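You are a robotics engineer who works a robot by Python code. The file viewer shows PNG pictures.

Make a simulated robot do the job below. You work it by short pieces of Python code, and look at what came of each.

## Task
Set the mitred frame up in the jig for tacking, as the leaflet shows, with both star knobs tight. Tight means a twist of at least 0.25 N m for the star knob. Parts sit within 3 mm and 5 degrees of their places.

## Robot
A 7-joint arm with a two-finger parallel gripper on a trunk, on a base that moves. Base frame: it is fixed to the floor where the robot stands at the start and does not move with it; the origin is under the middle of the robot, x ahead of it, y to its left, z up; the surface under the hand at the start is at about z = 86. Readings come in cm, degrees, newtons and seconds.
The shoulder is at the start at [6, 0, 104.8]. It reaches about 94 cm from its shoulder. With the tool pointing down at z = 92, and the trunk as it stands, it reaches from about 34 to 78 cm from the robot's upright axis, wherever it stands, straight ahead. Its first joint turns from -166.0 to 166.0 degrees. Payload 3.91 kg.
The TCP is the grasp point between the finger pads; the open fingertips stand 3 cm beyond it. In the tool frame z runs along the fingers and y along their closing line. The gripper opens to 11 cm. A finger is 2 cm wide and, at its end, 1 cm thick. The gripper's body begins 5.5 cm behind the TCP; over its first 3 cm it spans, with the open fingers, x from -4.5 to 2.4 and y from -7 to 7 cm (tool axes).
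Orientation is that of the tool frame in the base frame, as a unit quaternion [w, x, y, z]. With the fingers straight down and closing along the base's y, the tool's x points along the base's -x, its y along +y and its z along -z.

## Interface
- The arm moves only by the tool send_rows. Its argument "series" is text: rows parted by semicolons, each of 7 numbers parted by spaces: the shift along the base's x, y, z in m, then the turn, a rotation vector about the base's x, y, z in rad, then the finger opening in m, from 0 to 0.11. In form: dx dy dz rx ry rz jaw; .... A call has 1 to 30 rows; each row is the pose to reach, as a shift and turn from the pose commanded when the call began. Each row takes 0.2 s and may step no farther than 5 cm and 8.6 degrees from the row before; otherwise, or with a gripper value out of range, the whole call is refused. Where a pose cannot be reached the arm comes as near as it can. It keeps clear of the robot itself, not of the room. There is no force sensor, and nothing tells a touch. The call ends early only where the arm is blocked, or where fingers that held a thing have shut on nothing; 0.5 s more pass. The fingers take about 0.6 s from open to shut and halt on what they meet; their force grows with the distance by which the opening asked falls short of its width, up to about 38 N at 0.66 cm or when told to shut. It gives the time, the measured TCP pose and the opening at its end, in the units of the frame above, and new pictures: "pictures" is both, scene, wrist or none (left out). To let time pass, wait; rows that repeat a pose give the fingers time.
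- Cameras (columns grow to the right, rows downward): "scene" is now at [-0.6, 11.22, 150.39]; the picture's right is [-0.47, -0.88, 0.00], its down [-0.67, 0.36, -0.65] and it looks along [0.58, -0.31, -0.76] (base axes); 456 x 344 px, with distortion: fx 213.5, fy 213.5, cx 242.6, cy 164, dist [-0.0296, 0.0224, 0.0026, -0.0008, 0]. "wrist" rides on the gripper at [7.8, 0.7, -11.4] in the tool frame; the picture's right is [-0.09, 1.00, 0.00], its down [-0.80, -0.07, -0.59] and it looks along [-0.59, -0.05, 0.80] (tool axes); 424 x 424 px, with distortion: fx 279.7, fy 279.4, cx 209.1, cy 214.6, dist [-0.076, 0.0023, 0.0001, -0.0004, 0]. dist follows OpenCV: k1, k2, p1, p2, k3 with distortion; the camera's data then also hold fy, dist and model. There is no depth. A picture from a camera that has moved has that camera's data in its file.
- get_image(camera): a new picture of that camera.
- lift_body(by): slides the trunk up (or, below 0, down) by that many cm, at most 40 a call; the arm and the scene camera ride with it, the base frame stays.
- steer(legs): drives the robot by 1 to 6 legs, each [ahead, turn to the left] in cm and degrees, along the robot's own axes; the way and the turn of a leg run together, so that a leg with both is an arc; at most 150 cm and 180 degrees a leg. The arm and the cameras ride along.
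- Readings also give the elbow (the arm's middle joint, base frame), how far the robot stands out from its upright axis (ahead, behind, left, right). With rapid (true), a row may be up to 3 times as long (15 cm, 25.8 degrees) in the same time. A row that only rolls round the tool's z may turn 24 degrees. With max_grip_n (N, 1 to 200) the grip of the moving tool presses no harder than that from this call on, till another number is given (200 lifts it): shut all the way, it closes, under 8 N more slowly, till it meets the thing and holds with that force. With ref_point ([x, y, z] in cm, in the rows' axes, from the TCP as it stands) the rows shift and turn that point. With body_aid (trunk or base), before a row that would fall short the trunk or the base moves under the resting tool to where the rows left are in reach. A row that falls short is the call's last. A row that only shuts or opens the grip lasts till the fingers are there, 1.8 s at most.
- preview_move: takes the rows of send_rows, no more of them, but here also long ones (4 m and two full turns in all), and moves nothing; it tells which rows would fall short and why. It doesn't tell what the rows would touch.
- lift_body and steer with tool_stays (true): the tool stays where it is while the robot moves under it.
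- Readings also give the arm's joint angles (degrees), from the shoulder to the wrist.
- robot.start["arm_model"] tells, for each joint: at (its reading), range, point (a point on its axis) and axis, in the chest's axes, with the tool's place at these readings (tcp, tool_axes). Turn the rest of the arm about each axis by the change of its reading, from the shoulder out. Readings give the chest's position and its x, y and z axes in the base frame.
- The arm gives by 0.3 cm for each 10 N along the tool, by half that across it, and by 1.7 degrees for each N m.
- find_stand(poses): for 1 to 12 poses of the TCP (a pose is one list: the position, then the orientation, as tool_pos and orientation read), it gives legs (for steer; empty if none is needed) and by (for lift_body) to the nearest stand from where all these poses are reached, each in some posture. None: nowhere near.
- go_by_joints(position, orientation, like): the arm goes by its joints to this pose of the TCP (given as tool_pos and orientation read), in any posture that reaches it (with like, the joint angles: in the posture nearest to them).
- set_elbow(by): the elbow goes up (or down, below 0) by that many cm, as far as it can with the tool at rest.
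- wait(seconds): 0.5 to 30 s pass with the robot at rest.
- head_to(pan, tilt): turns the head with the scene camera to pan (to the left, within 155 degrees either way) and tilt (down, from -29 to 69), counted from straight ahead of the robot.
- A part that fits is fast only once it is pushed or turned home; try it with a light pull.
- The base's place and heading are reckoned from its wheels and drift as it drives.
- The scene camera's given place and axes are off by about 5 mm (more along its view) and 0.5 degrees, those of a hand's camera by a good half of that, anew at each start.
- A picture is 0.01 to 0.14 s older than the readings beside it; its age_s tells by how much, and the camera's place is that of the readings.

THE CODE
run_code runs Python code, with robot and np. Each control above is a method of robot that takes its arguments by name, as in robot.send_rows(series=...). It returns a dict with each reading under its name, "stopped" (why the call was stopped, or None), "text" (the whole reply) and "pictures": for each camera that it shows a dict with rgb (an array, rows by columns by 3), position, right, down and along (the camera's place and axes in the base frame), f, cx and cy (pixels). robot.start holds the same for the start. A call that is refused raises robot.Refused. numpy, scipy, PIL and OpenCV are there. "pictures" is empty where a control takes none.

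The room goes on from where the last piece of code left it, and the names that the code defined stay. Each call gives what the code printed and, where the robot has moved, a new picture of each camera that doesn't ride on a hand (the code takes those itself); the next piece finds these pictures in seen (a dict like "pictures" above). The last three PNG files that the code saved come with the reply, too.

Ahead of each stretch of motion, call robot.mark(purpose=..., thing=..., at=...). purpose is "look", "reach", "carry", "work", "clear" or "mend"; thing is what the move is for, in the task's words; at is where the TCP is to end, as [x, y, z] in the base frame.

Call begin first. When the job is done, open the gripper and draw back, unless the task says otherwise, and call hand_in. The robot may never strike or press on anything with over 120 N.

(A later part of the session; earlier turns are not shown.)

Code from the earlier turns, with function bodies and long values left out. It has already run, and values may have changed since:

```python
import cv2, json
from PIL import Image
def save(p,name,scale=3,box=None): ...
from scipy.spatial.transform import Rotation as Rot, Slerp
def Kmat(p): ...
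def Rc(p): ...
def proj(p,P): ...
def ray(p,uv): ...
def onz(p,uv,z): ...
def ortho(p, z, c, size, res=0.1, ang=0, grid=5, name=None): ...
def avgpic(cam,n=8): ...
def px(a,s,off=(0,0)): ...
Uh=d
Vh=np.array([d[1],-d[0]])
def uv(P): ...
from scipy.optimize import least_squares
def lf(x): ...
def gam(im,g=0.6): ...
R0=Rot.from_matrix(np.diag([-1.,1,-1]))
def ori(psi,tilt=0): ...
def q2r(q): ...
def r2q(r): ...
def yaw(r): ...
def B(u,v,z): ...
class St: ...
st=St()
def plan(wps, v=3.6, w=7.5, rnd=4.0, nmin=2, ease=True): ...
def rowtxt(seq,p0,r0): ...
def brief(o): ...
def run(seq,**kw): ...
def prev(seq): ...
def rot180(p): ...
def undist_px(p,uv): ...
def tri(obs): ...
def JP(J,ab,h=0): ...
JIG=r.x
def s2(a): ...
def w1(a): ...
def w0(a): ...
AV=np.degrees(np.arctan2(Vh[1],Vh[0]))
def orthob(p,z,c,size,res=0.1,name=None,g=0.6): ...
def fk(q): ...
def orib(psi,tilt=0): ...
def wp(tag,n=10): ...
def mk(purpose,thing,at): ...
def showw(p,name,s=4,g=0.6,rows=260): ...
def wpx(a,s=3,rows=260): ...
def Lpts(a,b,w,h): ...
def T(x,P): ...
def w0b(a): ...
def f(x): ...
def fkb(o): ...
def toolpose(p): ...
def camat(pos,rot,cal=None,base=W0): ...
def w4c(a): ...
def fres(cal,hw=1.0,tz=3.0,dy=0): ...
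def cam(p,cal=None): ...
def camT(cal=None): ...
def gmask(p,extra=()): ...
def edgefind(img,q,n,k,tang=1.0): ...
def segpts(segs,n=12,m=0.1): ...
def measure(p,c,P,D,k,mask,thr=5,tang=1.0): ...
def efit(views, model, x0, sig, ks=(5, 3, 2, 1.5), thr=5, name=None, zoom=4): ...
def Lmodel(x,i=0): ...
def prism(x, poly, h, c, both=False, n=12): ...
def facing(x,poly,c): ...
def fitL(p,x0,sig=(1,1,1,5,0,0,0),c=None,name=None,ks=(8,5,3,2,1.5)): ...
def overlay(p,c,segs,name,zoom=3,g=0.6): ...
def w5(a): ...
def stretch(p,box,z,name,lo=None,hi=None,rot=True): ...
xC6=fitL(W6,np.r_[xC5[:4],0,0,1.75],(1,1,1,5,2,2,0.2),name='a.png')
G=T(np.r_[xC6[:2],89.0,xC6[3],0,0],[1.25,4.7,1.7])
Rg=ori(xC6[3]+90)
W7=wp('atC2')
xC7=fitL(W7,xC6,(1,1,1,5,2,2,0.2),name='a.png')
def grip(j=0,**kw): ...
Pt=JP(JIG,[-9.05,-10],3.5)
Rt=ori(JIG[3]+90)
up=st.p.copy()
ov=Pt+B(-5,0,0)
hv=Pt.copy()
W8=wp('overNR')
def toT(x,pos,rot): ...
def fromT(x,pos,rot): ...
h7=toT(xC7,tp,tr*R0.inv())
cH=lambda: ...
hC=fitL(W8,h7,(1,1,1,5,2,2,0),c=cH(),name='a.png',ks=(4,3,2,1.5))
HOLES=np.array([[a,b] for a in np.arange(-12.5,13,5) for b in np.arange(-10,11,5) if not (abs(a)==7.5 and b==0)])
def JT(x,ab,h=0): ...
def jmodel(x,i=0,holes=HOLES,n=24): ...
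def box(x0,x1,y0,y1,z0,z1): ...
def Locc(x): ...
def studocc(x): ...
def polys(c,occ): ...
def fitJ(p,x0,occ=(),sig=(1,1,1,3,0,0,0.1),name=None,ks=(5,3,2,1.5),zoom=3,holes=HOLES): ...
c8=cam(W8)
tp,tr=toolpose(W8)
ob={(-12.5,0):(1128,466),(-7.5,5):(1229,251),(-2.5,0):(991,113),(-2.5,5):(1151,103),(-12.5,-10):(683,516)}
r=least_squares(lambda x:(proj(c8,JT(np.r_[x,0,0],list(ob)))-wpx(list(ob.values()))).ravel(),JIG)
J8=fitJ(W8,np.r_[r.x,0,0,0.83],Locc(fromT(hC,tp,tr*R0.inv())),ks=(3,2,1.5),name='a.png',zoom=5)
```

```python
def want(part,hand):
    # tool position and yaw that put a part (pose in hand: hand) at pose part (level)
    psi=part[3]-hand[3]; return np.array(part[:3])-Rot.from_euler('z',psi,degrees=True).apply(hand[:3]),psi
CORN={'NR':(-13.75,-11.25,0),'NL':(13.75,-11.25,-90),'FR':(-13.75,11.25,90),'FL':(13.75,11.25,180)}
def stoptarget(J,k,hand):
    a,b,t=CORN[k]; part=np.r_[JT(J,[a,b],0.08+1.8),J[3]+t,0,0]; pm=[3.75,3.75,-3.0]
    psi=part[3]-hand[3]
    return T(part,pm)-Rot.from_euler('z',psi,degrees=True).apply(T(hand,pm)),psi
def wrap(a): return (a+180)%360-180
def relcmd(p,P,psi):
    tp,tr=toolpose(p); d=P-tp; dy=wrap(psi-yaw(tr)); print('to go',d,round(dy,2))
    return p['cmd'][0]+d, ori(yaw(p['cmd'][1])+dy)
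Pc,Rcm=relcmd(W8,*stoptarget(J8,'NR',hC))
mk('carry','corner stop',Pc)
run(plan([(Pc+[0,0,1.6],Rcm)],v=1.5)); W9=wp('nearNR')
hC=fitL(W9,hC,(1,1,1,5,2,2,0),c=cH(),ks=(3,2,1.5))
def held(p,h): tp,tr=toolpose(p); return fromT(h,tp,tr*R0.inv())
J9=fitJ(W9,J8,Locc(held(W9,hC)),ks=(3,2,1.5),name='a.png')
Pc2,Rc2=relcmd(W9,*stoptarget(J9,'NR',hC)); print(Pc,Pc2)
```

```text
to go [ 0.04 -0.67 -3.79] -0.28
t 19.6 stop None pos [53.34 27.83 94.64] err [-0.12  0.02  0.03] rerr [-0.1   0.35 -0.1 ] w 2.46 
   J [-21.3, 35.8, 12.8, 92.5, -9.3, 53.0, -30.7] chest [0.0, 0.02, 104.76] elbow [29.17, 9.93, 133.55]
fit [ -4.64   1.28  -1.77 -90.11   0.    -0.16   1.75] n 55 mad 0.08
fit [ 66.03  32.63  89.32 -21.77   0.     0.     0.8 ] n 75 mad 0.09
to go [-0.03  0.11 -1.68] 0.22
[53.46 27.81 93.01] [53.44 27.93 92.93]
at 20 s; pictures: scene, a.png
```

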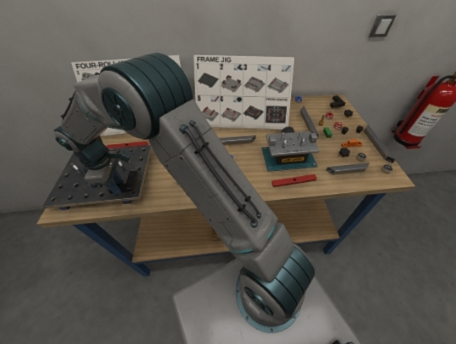

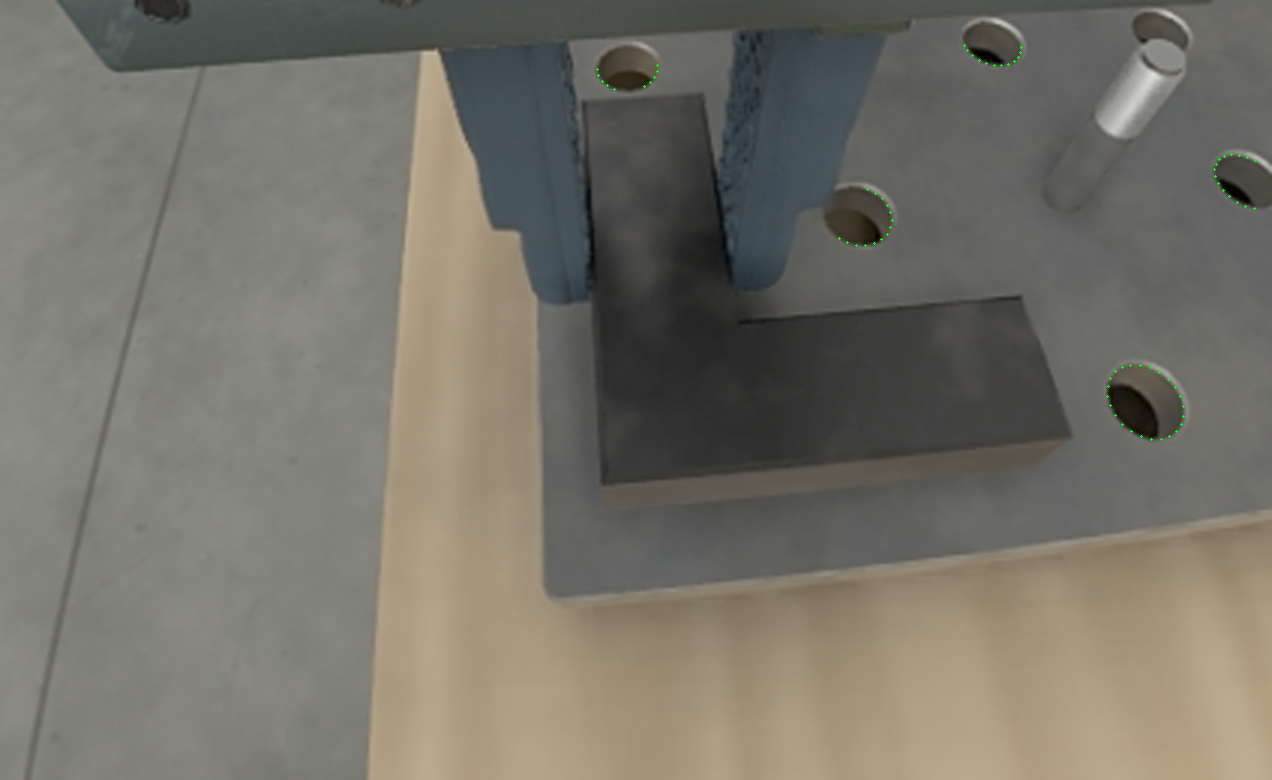

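```python
Pc=Pc2.copy(); Rcm=Rc2
mk('work','corner stop',Pc)
run([(Pc+[0,0,z],Rcm,0) for z in (1.45,1.2,0.9,0.5,0.1,-0.2,-0.35)]); W10=wp('inNR')
def seat(p,k,hand,J,name='a.png',occ=()):
    h=fitL(p,hand,(1,1,1,5,3,3,0),c=cH(),ks=(6,3,2,1.5))
    Jn=fitJ(p,J,Locc(held(p,h))+list(occ),ks=(4,3,2,1.5),name=name)
    return h,Jn,relcmd(p,*stoptarget(Jn,k,h))
h,J10,_=seat(W10,'NR',hC,J9)
```

```text
t 21.3 stop None pos [53.32 27.85 93.17] err [-0.12 -0.08  0.59] rerr [-0.06  0.09 -0.33] w 2.46 
   J [-21.7, 37.3, 12.5, 93.1, -9.8, 50.8, -30.2] chest [-0.07, -0.02, 104.77] elbow [29.86, 10.28, 132.72]
fit [ -4.64   1.29  -1.77 -90.16  -0.15  -0.11   1.75] n 55 mad 0.09
fit [ 66.07  32.56  89.37 -21.83   0.     0.     0.8 ] n 41 mad 0.08
to go [ 0.01 -0.03 -0.06] 0.24
at 21 s; pictures: scene, a.png
```

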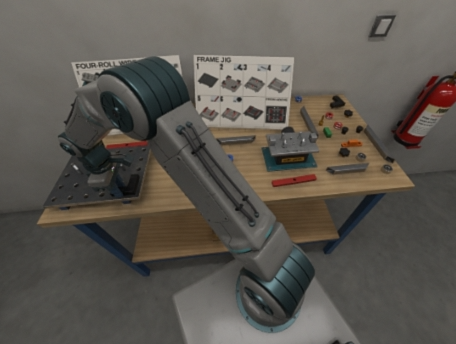

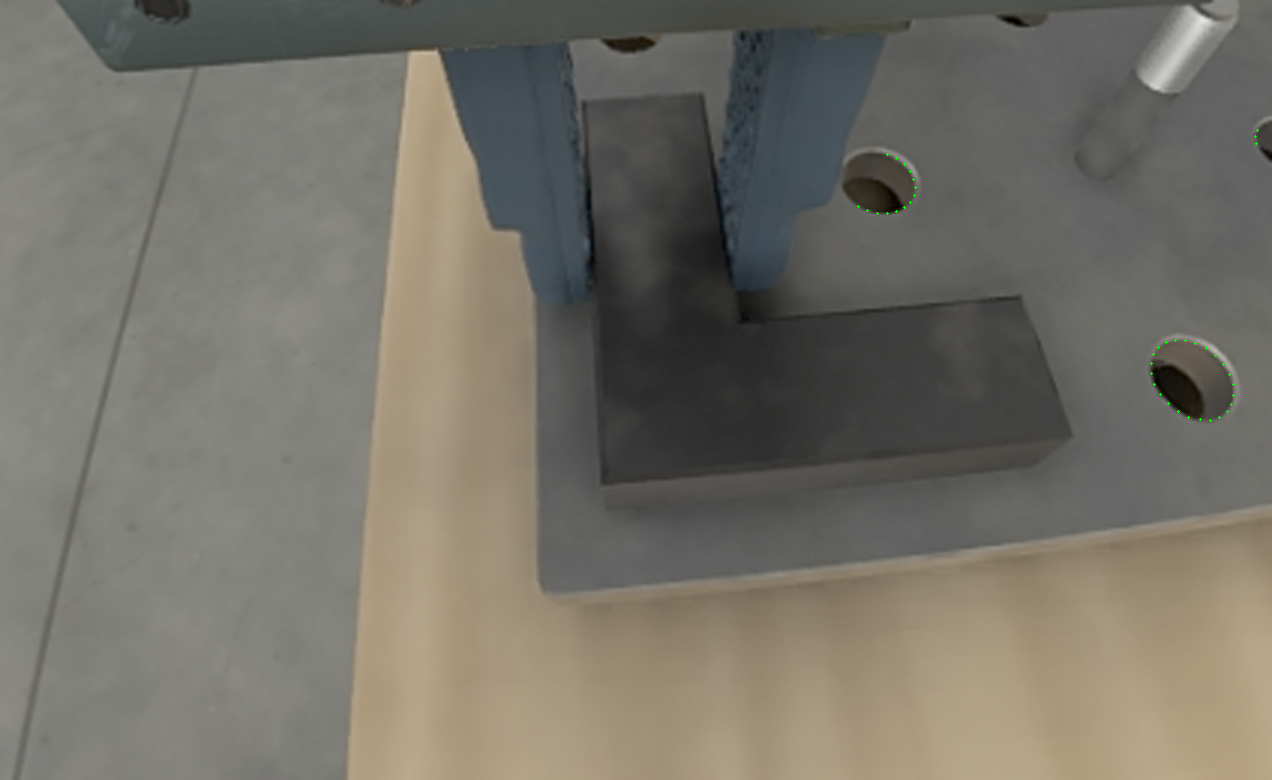

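```python
print(toolpose(W10)[0])
Pp=np.r_[Pc[:2],93.05+0.25]
run([(Pp-[0,0,0.3],Rcm,0),(Pp,Rcm,0)]); W11=wp('pullNR')
h,J11,_=seat(W11,'NR',hC,J10); print(toolpose(W11)[0])
```

```text
[53.41 27.86 93.08]
t 22.1 stop None pos [53.41 27.93 93.49] err [-0.03  0.    0.19] rerr [-0.29  0.22 -0.33] w 2.46 
   J [-21.7, 37.0, 12.6, 92.9, -9.7, 51.5, -30.2] chest [-0.02, 0.01, 104.75] elbow [29.63, 10.54, 132.83]
fit [ -4.64   1.29  -1.76 -90.16  -0.1   -0.07   1.75] n 55 mad 0.09
fit [ 66.06  32.56  89.39 -21.81   0.     0.     0.8 ] n 45 mad 0.08
to go [ 0.   -0.08 -0.37] 0.26
[53.41 27.9  93.41]
at 22 s; pictures: scene, a.png
```

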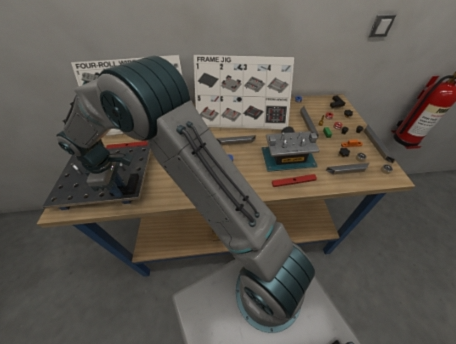

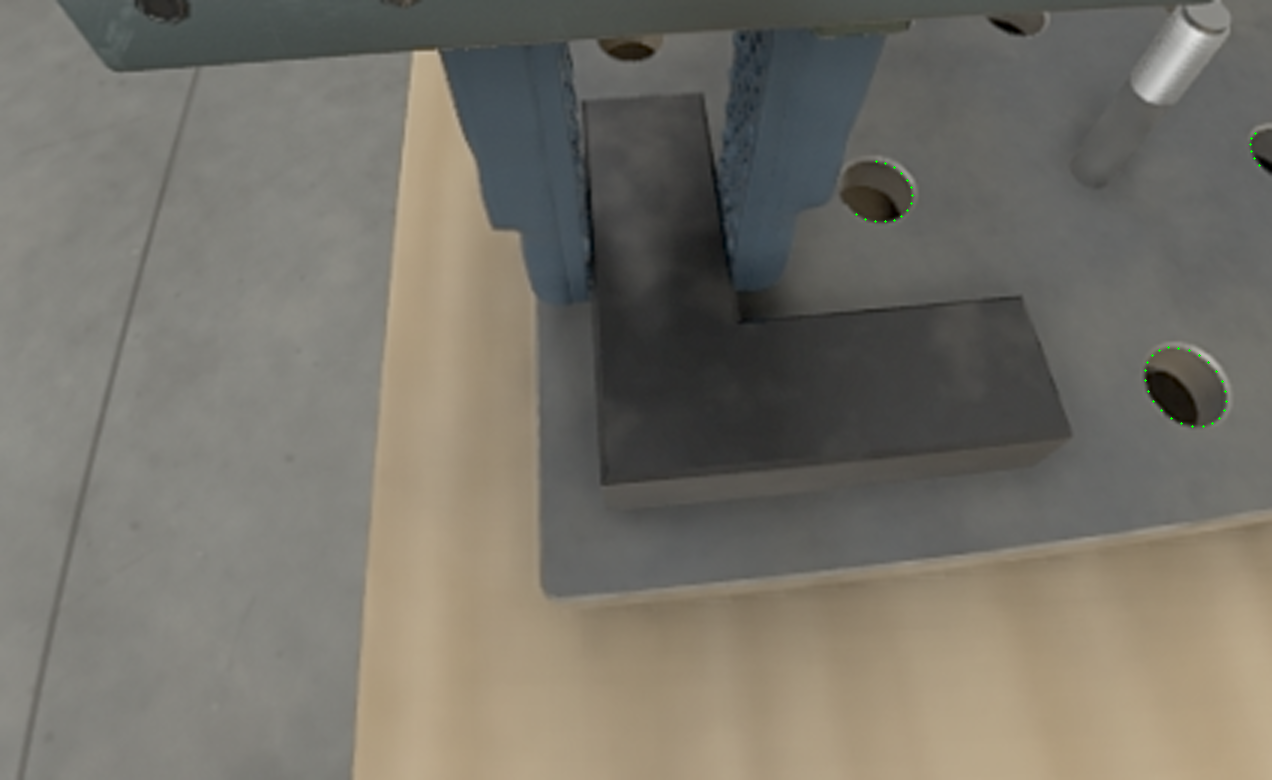

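```python
Ps=np.array([53.44,27.88,92.99]); Rcm=ori(yaw(Rcm)+0.15)
run([(Ps+[0,0,z],Rcm,0) for z in (0.8,1.5,1.9,1.6,1.1,0.6,0.1,-0.4,-0.8,-1.05)]); W12=wp('pressNR')
h,J12,_=seat(W12,'NR',hC,J10,name=None); print(toolpose(W12)[0])
if not st.last['stopped']:
    zs=-h[2]+hC[2]
    run([(Ps+[0,0,z+zs],Rcm,0) for z in (-0.5,-0.1,0.1)]); W13=wp('pullNR2')
    h,J13,_=seat(W13,'NR',h,J10); print(toolpose(W13)[0])
```

```text
t 24.2 stop None pos [53.24 27.83 93.03] err [-0.2  -0.05  1.09] rerr [-0.09 -0.06  0.  ] w 2.46 
   J [-21.6, 37.4, 12.6, 93.1, -10.1, 50.7, -30.5] chest [-0.13, -0.02, 104.74] elbow [29.94, 10.46, 132.84]
fit [ -4.64   1.28  -1.76 -90.17   0.03  -0.18   1.75] n 55 mad 0.09
fit [ 66.07  32.58  89.31 -21.85   0.     0.     0.8 ] n 42 mad 0.06
to go [ 0.07  0.01 -0.06] -0.27
[53.36 27.84 93.03]
t 25.2 stop None pos [53.39 27.82 93.25] err [-0.05 -0.06  0.17] rerr [-0.09 -0.06  0.26] w 2.46 
   J [-21.5, 36.9, 12.7, 93.5, -9.9, 50.7, -30.6] chest [0.01, 0.08, 104.82] elbow [29.86, 10.15, 132.97]
fit [ -4.64   1.29  -1.77 -90.2   -0.03  -0.13   1.75] n 55 mad 0.09
fit [ 66.07  32.61  89.42 -21.77   0.     0.     0.8 ] n 41 mad 0.07
to go [ 0.05  0.03 -0.12] -0.26
[53.38 27.83 93.19]
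at 25 s; pictures: scene, a.png
```

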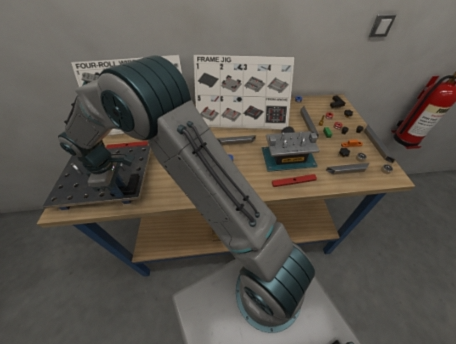

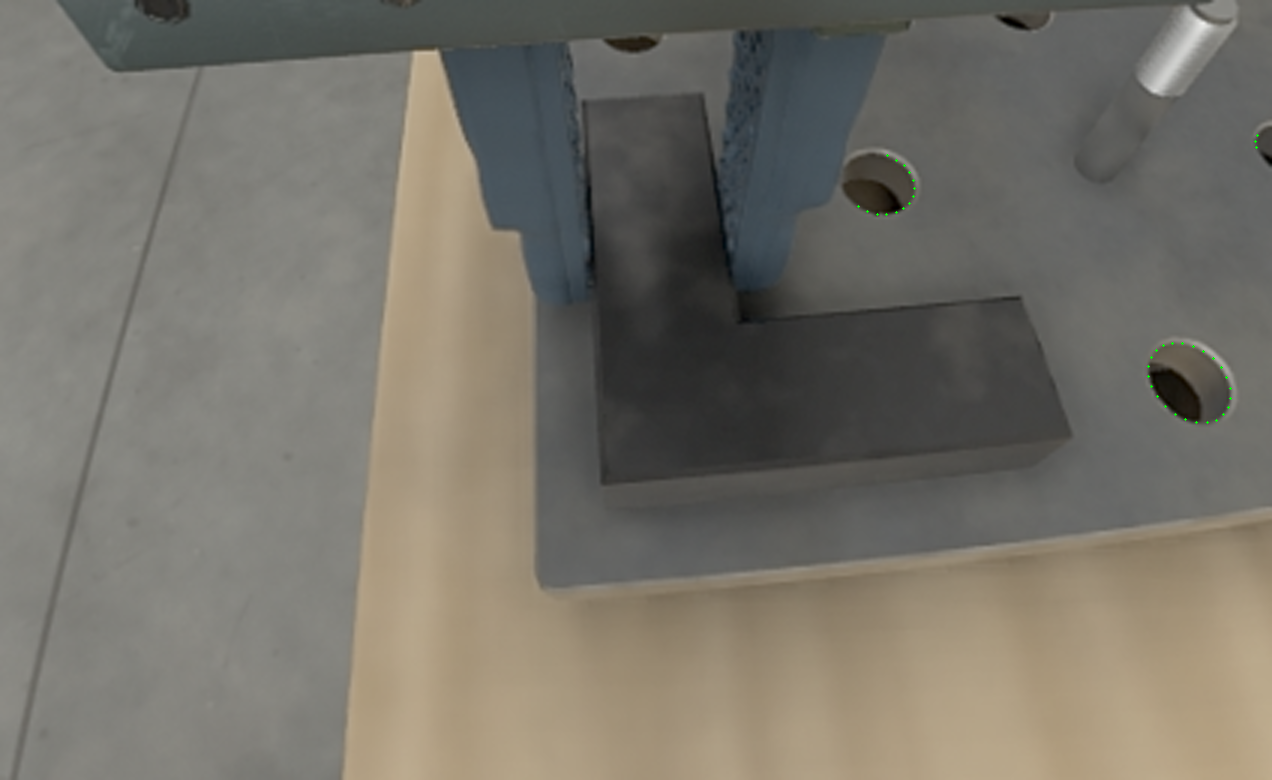

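```python
run([(Ps+[0,0,z],Rcm,0) for z in (-0.3,-0.6,-0.6,-0.15)])
top=np.r_[Ps[:2],105.5]
mk('clear','corner stop',top)
grip(4.5)
run(plan([(top,None,5.2)])); W14=wp('aboveNR')
mk('look','floor beside the bench',top)
o=robot.head_to(pan=-85,tilt=48); S4=avgpic('scene'); save(gam(S4['rgbf'],0.8),'b.png',2.5)
def placed(J,k): a,b,t=CORN[k]; return np.r_[JT(J,[a,b],1.92),J[3]+t,0,0,1.8]
J14=fitJ(W14,J10,Locc(placed(J10,'NR')),name='a.png')
x=fitL(W14,placed(J14,'NR'),ks=(3,2,1.5)); print(x-placed(J14,'NR'))
```

```text
t 26.4 stop None pos [53.28 27.8  92.92] err [-0.16 -0.08  0.08] rerr [-0.09 -0.06  0.26] w 2.46 
   J [-21.5, 37.0, 12.7, 93.5, -10.0, 50.5, -30.5] chest [-0.01, 0.08, 104.82] elbow [29.78, 10.05, 132.93]
t 26.9 stop None pos [53.3  27.79 92.92] err [-0.14 -0.09  0.08] rerr [-0.12 -0.22  0.1 ] w 4.48 
   J [-21.5, 37.0, 12.7, 93.7, -10.1, 50.3, -30.5] chest [-0.02, 0.08, 104.84] elbow [29.78, 10.05, 132.93]
t 28.5 stop None pos [ 53.23  27.96 105.58] err [-0.21  0.08  0.08] rerr [-0.06 -0.32  0.26] w 5.06 
   J [-20.5, 28.7, 14.5, 85.4, -7.7, 66.8, -32.4] chest [-0.02, 0.07, 104.84] elbow [25.92, 8.51, 136.66]
fit [ 66.06  32.64  89.44 -21.72   0.     0.     0.78] n 350 mad 0.12
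fit [ 50.51  24.01  91.42 -21.57   0.     0.     1.8 ] n 72 mad 0.11
[-0.02 -0.02  0.06  0.16  0.    0.    0.  ]
at 30 s; pictures: scene, b.png, a.png
```

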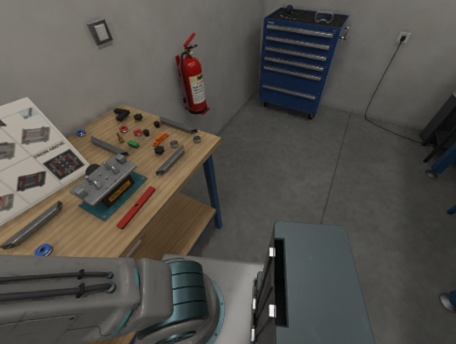

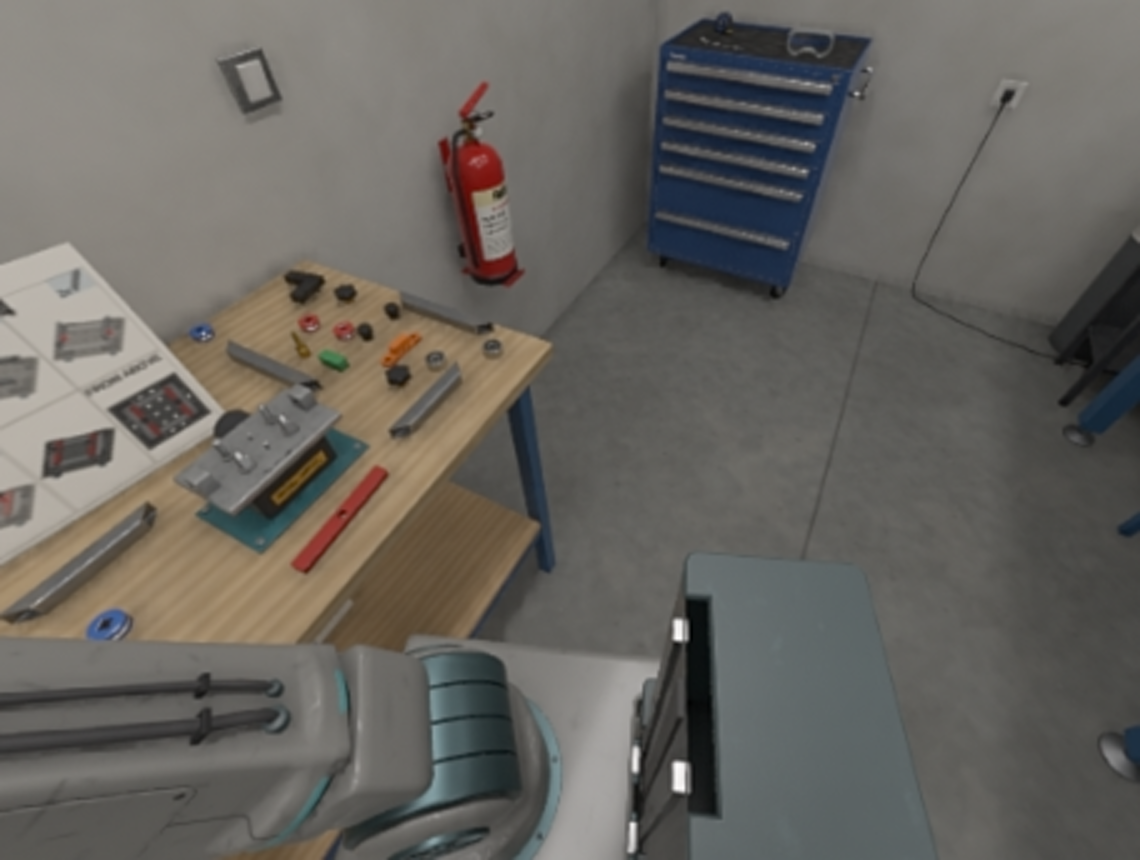

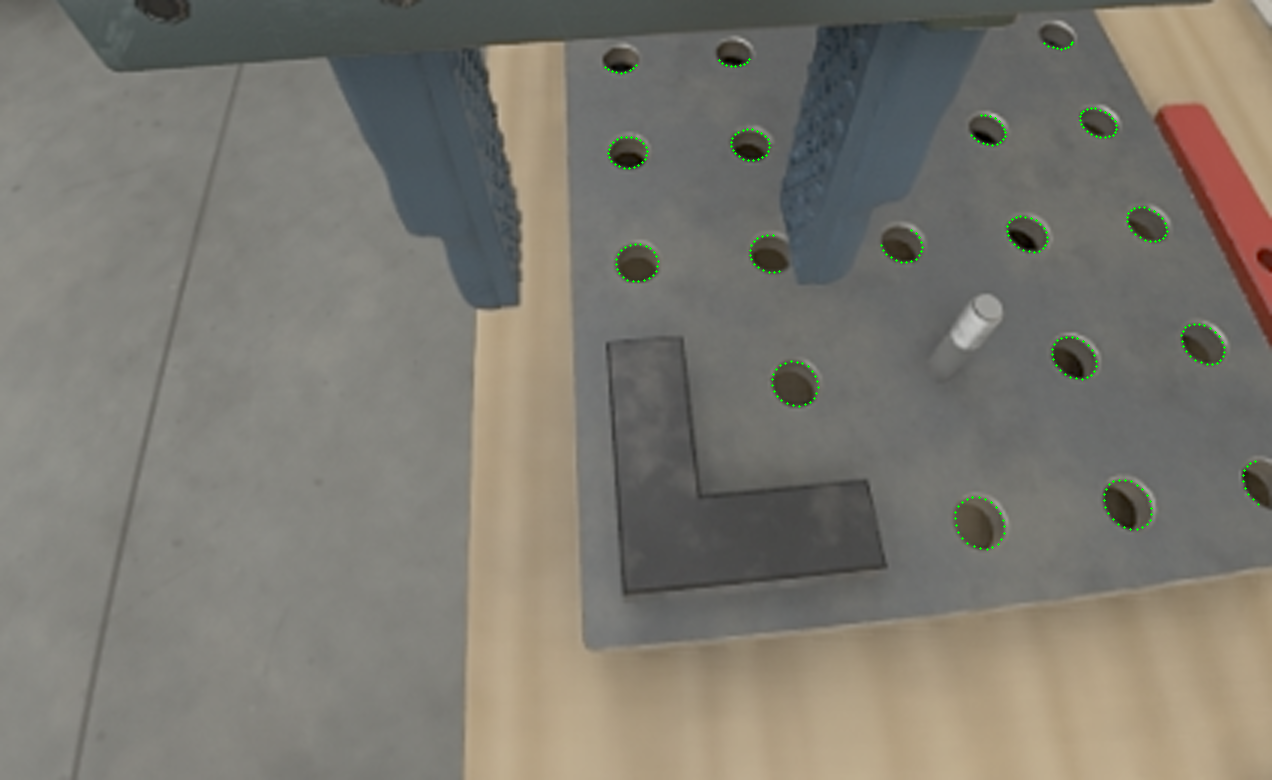

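```python
print(uv(onz(S4,px([[548,573],[554,567]],2.5),0)), uv(onz(S4,px([[552,346]],2.5),86)))
JIG0=J14.copy()
def sync(o):
    st.last=o; pf,rf=fkb(o); st.p=(pf+np.array(o['tool_pos']))/2; r=Rot.concatenate([rf,q2r(o['orientation'])]).mean()
    st.r=Rot.from_euler('z',wrap(yaw(r)-yaw(st.r)),degrees=True)*st.r
    b=o['robot x, y, heading']; print('base uv',uv(b[:2]),'heading',round(b[2]-AV,1),'tool uv',uv(st.p),round(yaw(st.r)-AV,1),o['stands out']); brief(o)
mk('reach','corner stop',B(-49,85,91))
o=robot.steer(legs=[[0,83.5]],tool_stays=True); sync(o)
```

```text
[[-50.83  38.35]
 [-53.28  37.73]] [[-57.46  33.23]]
base uv [-0.06  0.24] heading 103.7 tool uv [44.5  40.42] 88.8 [38.6, 25.8, 25.8, 55.9]
t 42.7 stop None pos [ 54.09  26.22 105.49] err [ 0.02 -0.05 -0.07] rerr [ 0.16 -0.03  0.06] w 5.06 
   J [50.7, 32.1, -15.9, 80.0, 9.2, 69.1, -52.5] chest [-0.02, 0.04, 104.84] elbow [21.51, 17.21, 135.15]
at 43 s; pictures: scene
```

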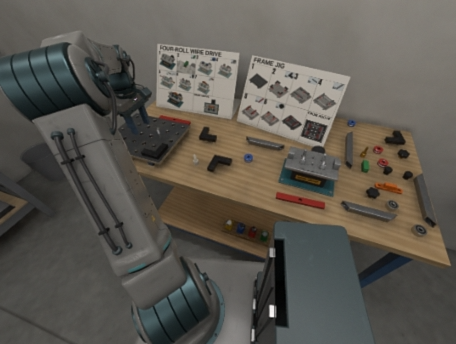

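```python
U0,V0,AV0=Uh.copy(),Vh.copy(),AV; ORG=np.zeros(2); JUV=uv(JIG0[:3]); JA=JIG0[3]-AV0
def B(u,v,z): return np.r_[ORG+u*Uh+v*Vh,z]
def uv(P): P=np.asarray(P,float)[...,:2]-ORG; return np.stack([P@Uh,P@Vh],-1)
def setframe(P,puv,av):
    global Uh,Vh,AV,ORG
    AV=av; a=np.radians(av); Vh=np.array([np.cos(a),np.sin(a)]); Uh=np.array([-np.sin(a),np.cos(a)]); ORG=np.array(P[:2])-puv[0]*Uh-puv[1]*Vh
    b=st.last['robot x, y, heading']; print('drift',ORG,round(AV-AV0,2),'base uv',uv(b[:2]),'heading',round(b[2]-AV,1))
def setJ(J): setframe(J,JUV,J[3]-JA)
def Jnow(): return np.r_[B(*JUV,89.38),AV+JA,0,0,0.79]
def coarseJ(p,J,occ=(),rng=2.0,ra=3):
    c=cam(p); m=gmask(p,polys(c,list(occ)+studocc(J))); g=cv2.GaussianBlur(p['rgbf'].mean(2),(0,0),1.2); gx=cv2.Sobel(g,-1,1,0); gy=cv2.Sobel(g,-1,0,1)
    P,D=jmodel(J,n=12); tp=toolpose(p)[0]; best=[]
    for da in np.arange(-ra,ra+.1,1.0):
        Rz=Rot.from_euler('z',da,degrees=True); P1=Rz.apply(P-tp)+tp; D1=Rz.apply(D)
        for dx in np.arange(-rng,rng+.01,0.125):
            for dy in np.arange(-rng,rng+.01,0.125):
                q=proj(c,P1+[dx,dy,0]); t=proj(c,P1+[dx,dy,0]+0.01*D1)-q; t/=np.linalg.norm(t,axis=1,keepdims=True)+1e-12
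                qi=np.clip(np.round(q).astype(int),0,423); s=np.minimum(abs(-t[:,1]*gx[qi[:,1],qi[:,0]]+t[:,0]*gy[qi[:,1],qi[:,0]]),50)*m[qi[:,1],qi[:,0]]
                best.append((s.sum(),dx,dy,da))
    s,dx,dy,da=max(best); print('coarse',round(s),dx,dy,da); Jn=J.copy(); Jn[:3]=Rot.from_euler('z',da,degrees=True).apply(J[:3]-tp)+tp+[dx,dy,0]; Jn[3]+=da; return Jn
DONE=['NR']
def jocc(J): return [o for k in DONE for o in Locc(placed(J,k))]
W15=wp('turned'); Jc=coarseJ(W15,Jnow(),jocc(Jnow()),3); J15=fitJ(W15,Jc,jocc(Jc),ks=(3,2,1.5),name='a.png'); setJ(J15)
```

```text
coarse 7786 0.25 -0.625 -1.0
fit [ 66.49  31.85  89.41 -22.38   0.     0.     0.78] n 316 mad 0.1
drift [ 0.05 -0.03] -0.65 base uv [-0.04  0.18] heading 104.4
at 43 s; pictures: a.png
```

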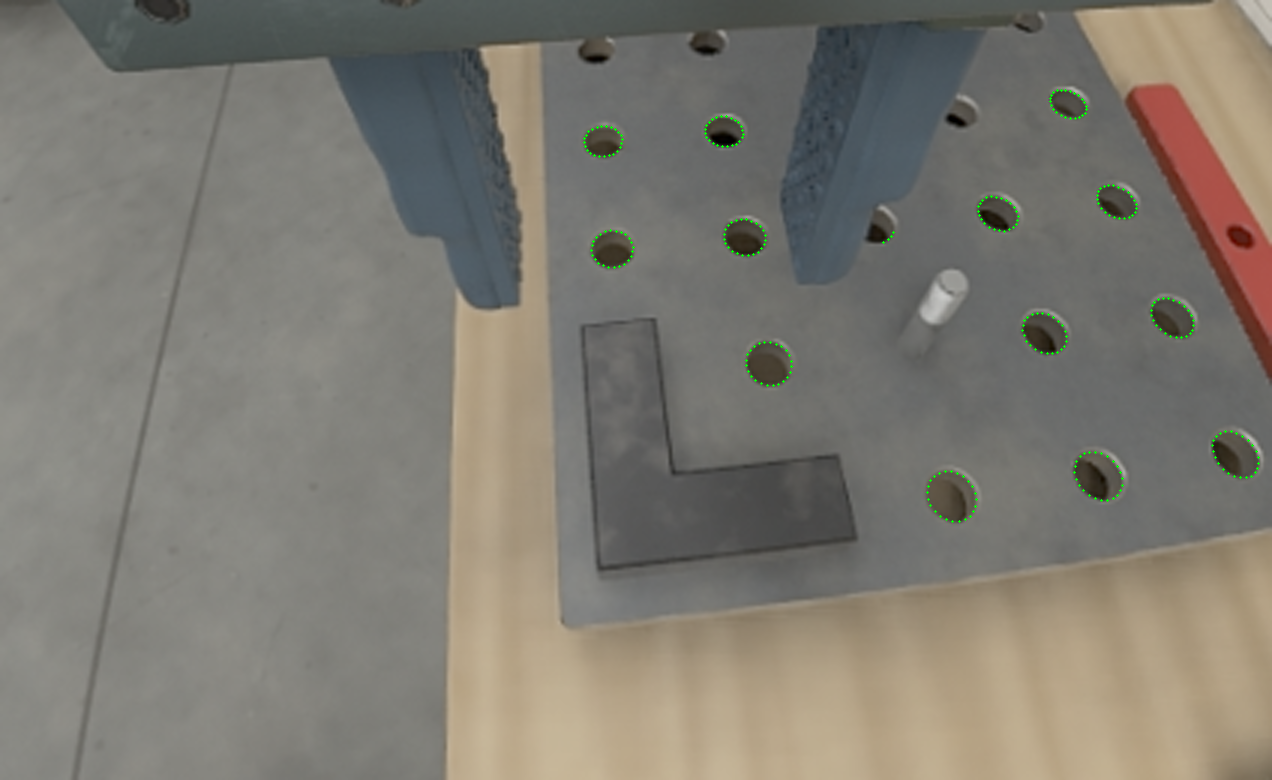

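```python
o=robot.steer(legs=[[-56,-14]]); sync(o); print(o['text'][:200])
S5=avgpic('scene'); save(gam(S5['rgbf'],0.8),'a.png',2.5); orthob(S5,88.5,(-35,62),(60,66),0.07,'b.png'); W16=wp('rightend'); showw(W16,'c.png',3)
```

```text
base uv [-54.77   7.28] heading 90.7 tool uv [-20.35  56.58] 75.8 [38.7, 25.0, 25.8, 55.9]
t 45.9 stop None pos [ 44.57 -40.51 105.48] err [ 0.03 -0.03 -0.01] rerr [ 0.31 -0.1  -0.04] w 5.06 
   J [50.7, 32.1, -15.8, 80.1, 9.2, 69.0, -52.5] chest [-14.2, -53.31, 104.8] elbow [10.75, -41.43, 134.82]
time: 45.9
tool_pos: [44.57, -40.51, 105.48]
orientation: [0.002, -0.448, 0.894, 0.002]
width: 5.06
joint angles: [50.7, 32.1, -15.8, 80.1, 9.2, 69.0, -52.5]
elbow: [10.75, -41.43, 134.82]
trunk trave
at 46 s; pictures: scene, a.png, b.png, c.png
```

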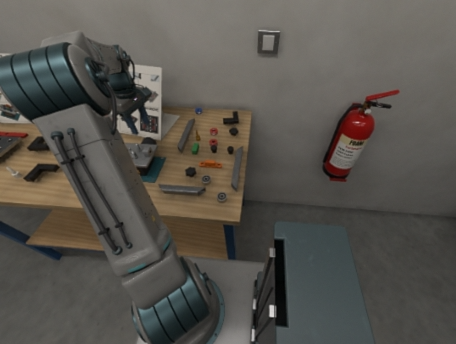

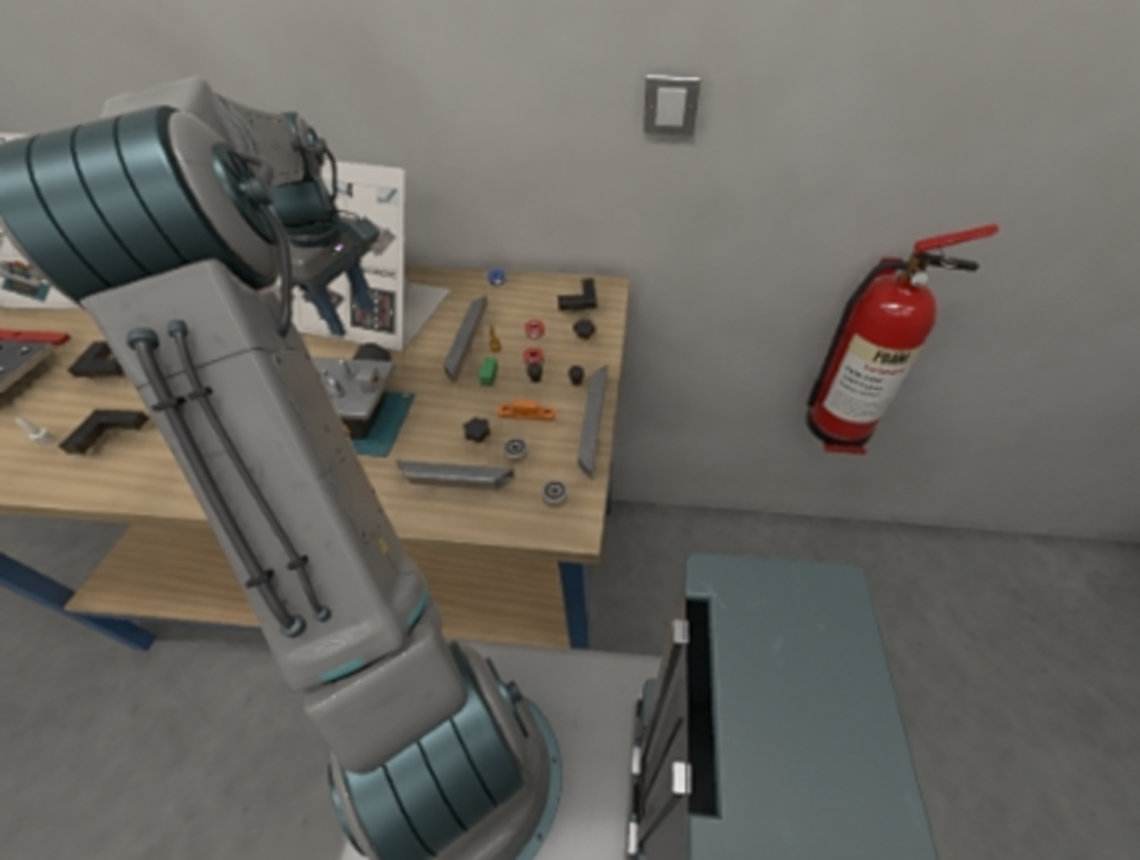

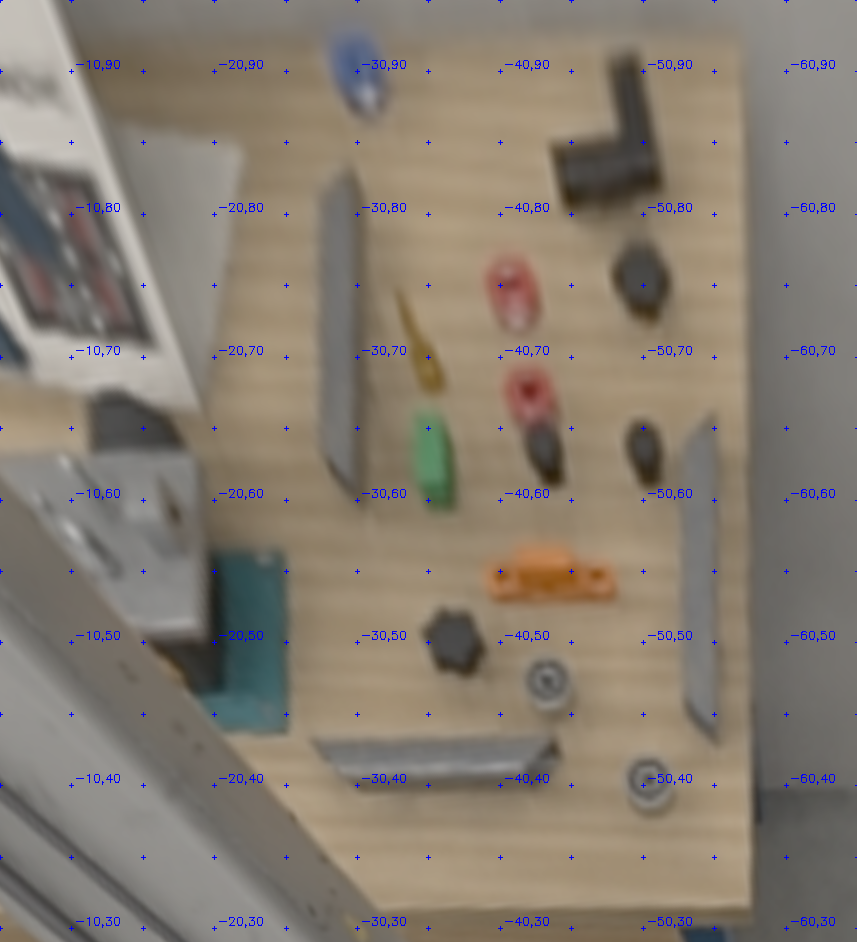

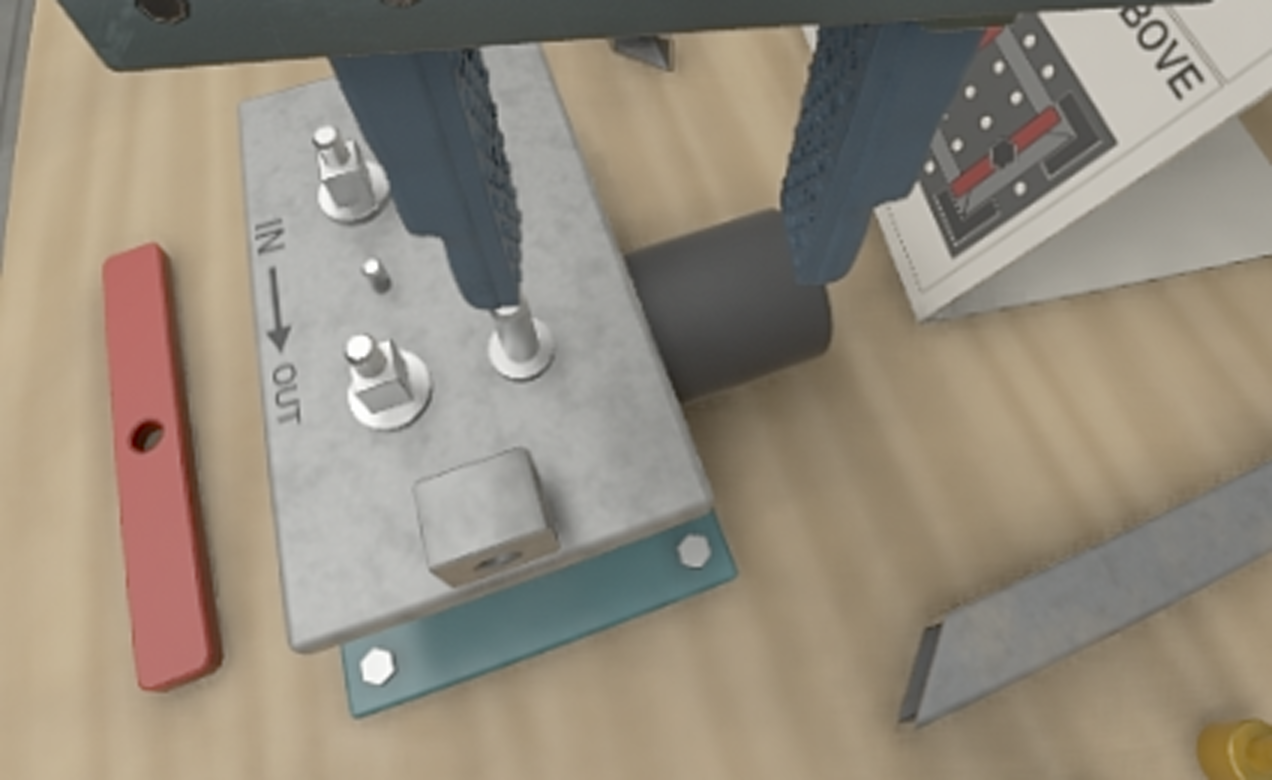

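```python
xD=np.r_[B(-51.2,82.7,89),AV+7,0,0,1.8]
def tiltgrasp(x,loc,psi,tilt):
    R=ori(psi,tilt); return T(x,loc)-R.apply([0,0,3.03]),R
G,Rg=tiltgrasp(xD,[5.0,1.25,-1.15],xD[3],25); H=G-Rg.apply([0,0,5.5])
mid=(st.p+H)/2+[0,0,2]
seq=plan([(mid,orib(38,13)),(H,Rg,5.2)]); prev(seq+[(G,Rg,5.2)])
mk('reach','corner stop',G)
run(seq); W17=wp('hoverD'); xD=fitL(W17,xD,(2,2,1,8,0,0,0),name='a.png',ks=(12,8,5,3,2,1.5))
```

```text
every row is in reach
t 49.8 stop None pos [ 58.52 -78.05  95.63] err [-0.04  0.09  0.05] rerr [ 0.18 -0.21  0.23] w 5.06 
   J [82.2, 58.9, -25.0, 52.5, 33.3, 49.0, -24.6] chest [-14.21, -53.35, 104.8] elbow [21.18, -57.61, 121.48]
fit [ 56.58 -79.76  88.98 -10.44   0.     0.     1.8 ] n 72 mad 0.13
at 50 s; pictures: scene, a.png
```

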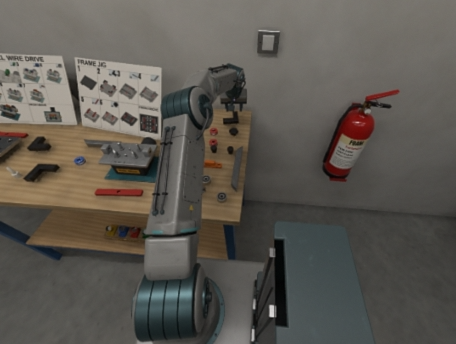

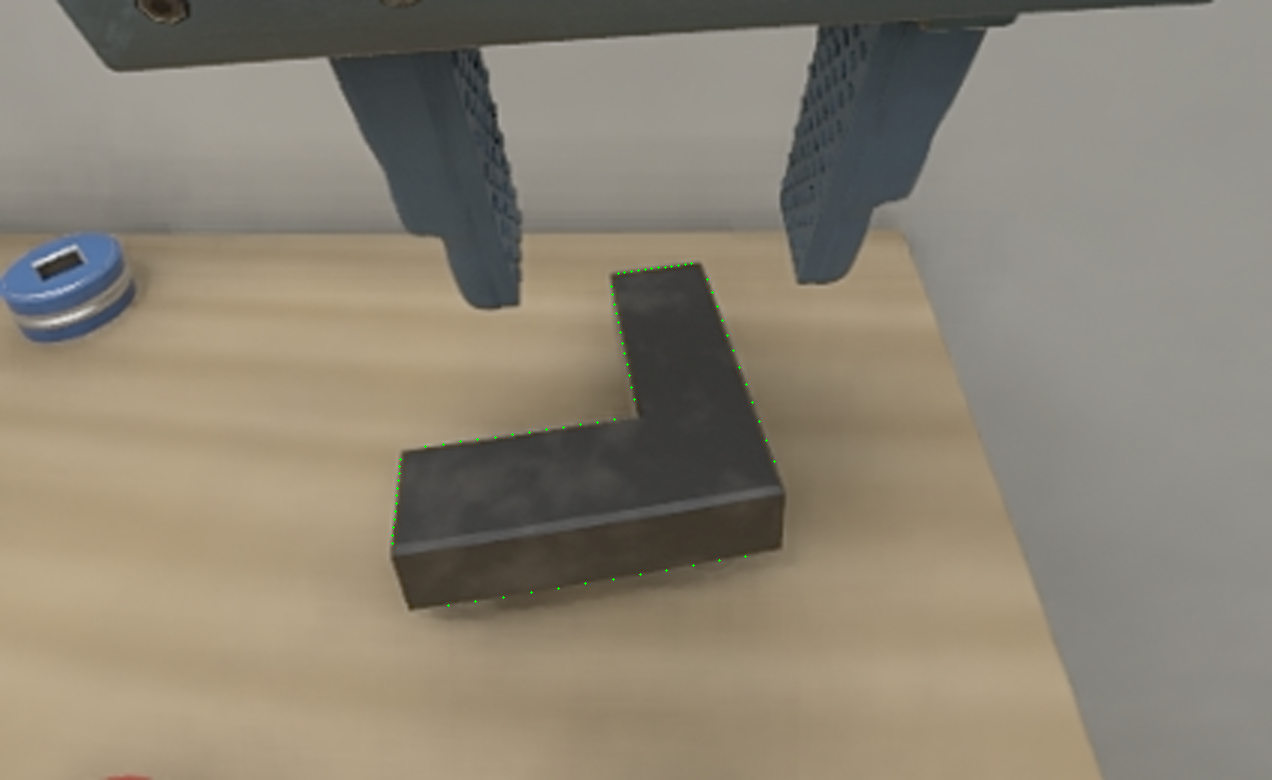

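```python
G,Rg=tiltgrasp(xD,[5.0,1.25,-1.15],xD[3],25)
mk('reach','corner stop',G)
run(plan([(G-Rg.apply([0,0,2.5]),Rg,5.2),(G,Rg,5.2)],v=1.2,w=3)); W18=wp('atD'); xD2=fitL(W18,xD,(2,2,1,8,2,2,0),name='a.png'); print(xD2-xD)
stretch(W18,(100,290,280,360),7,'b.png')
```

```text
t 51.4 stop None pos [ 60.45 -79.11  90.49] err [-0.02  0.09 -0.09] rerr [ 0.32 -0.09 -0.06] w 5.06 
   J [85.7, 67.1, -22.0, 43.3, 33.7, 49.8, -28.6] chest [-14.22, -53.44, 104.79] elbow [22.33, -59.98, 116.34]
fit [ 56.65 -79.73  88.92 -10.59  -0.46  -0.06   1.8 ] n 68 mad 0.07
[ 0.06  0.03 -0.06 -0.14 -0.46 -0.06  0.  ]
at 51 s; pictures: scene, a.png, b.png
```

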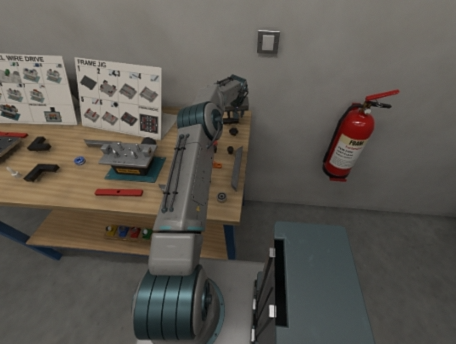

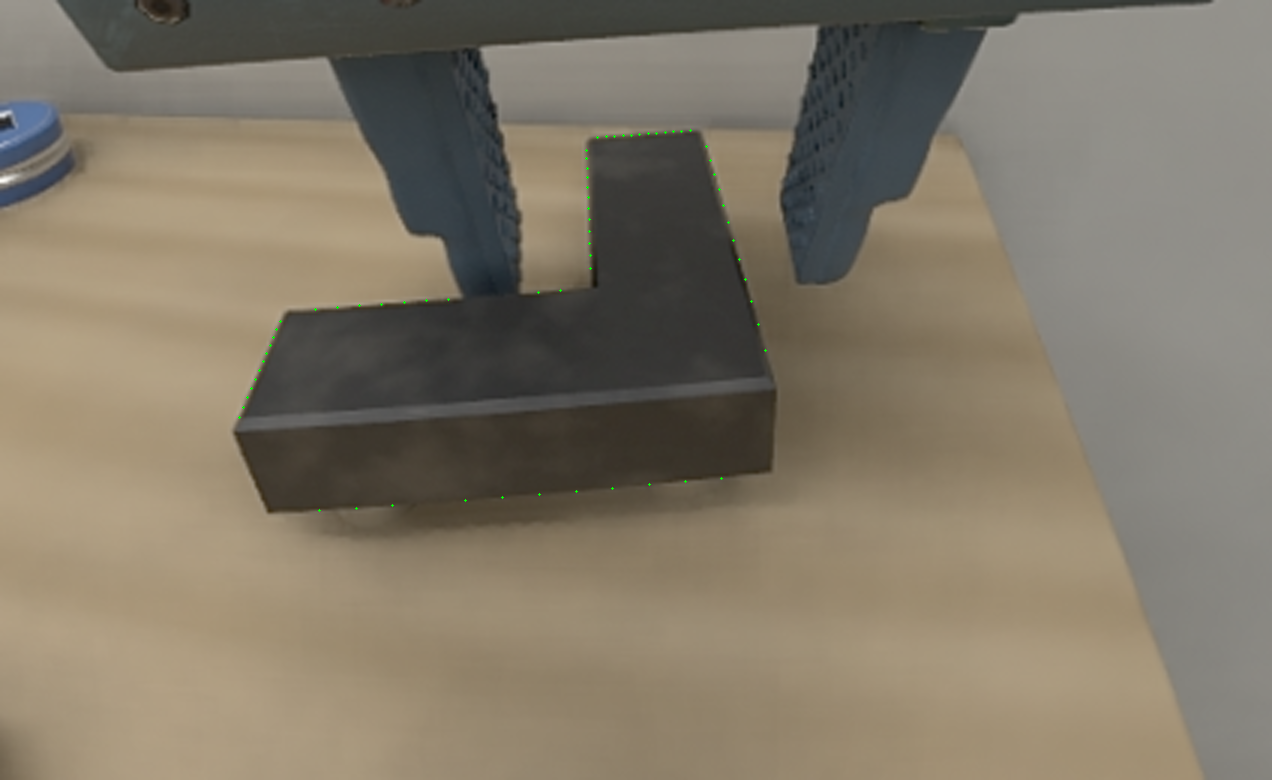

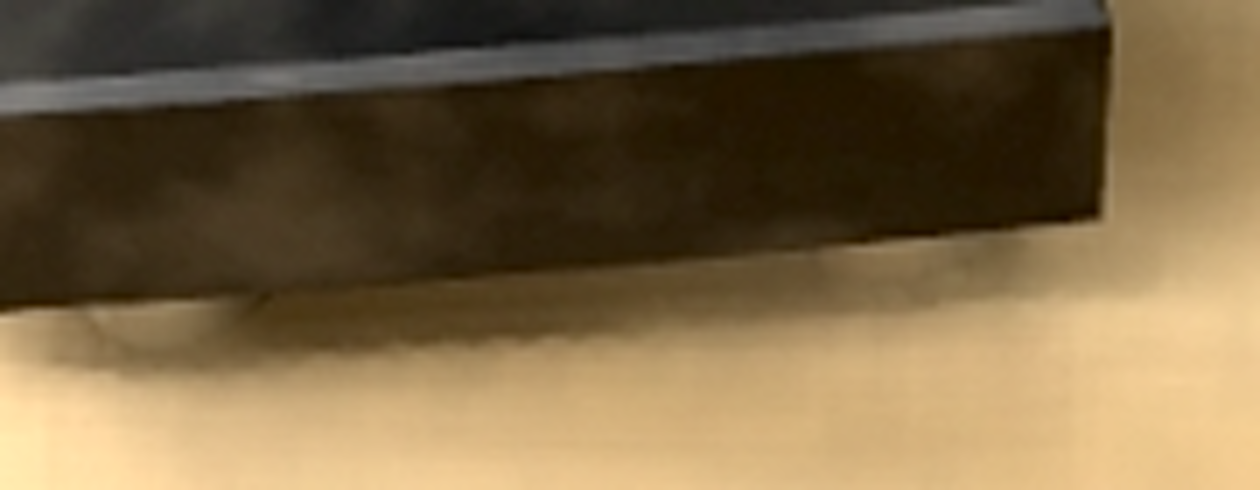

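```python
grip(0)
mk('carry','corner stop',B(45.4,59,93))
run(plan([(st.p+[0,0,6]-2.5*np.r_[Vh,0],None,0),(B(-39,69,103.5),orib(52,25)),(B(-26,58.6,105),orib(90.5,25))]))
W19=wp('carryD')
cHt=lambda tilt: camat([0,0,0],ori(0,tilt))
def inhand(p,x,tilt): tp,tr=toolpose(p); return toT(x,tp,tr*ori(0,tilt).inv())
def held(p,h,tilt=0): tp,tr=toolpose(p); return fromT(h,tp,tr*ori(0,tilt).inv())
h0=inhand(W18,xD2,25); print(h0)
hD=fitL(W19,h0,(1,1,1,5,3,3,0),c=cHt(25),ks=(6,4,3,2,1.5))
def drive(u,head=90.0,**kw):
    b=st.last['robot x, y, heading']; cu,cv=uv(b[:2]); h=b[2]-AV
    o=robot.steer(legs=[[round(float(u-cu),1),round(float(head-h),1)]],**kw); sync(o); return o
if abs(st.last['width']-2.46)<0.15:
    drive(16,89.5); W20=wp('atjigD'); showw(W20,'a.png',3)
```

```text
t 52.3 stop None pos [ 60.41 -79.12  90.49] err [-0.06  0.08 -0.09] rerr [ 0.32 -0.09 -0.06] w 2.45 
   J [85.7, 67.0, -22.0, 43.4, 33.7, 49.7, -28.7] chest [-14.24, -53.43, 104.79] elbow [22.33, -59.98, 116.34]
t 55.8 stop None pos [ 44.19 -46.45 105.16] err [-0.06  0.02  0.16] rerr [ 0.3  -0.35  0.3 ] w 2.45 
   J [76.8, 27.0, 1.6, 91.3, 28.4, 57.9, -89.8] chest [-14.19, -53.43, 104.81] elbow [8.56, -50.67, 136.97]
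[-3.67 -1.27 -1.6  -0.01 -0.44 -0.35  1.8 ]
fit [-3.66 -1.16 -1.63 -0.39 -0.69 -0.65  1.8 ] n 51 mad 0.07
base uv [15.65  7.01] heading 90.1 tool uv [44.06 58.48] 89.9 [30.2, 25.6, 25.8, 57.3]
t 59.7 stop None pos [ 71.01  18.35 105.11] err [ 0.06  0.04 -0.02] rerr [ 0.14 -0.04  0.05] w 2.45 
   J [76.6, 27.2, 1.4, 91.0, 28.1, 58.3, -89.4] chest [12.41, 12.09, 104.85] elbow [35.37, 14.69, 136.82]
at 60 s; pictures: scene, a.png
```

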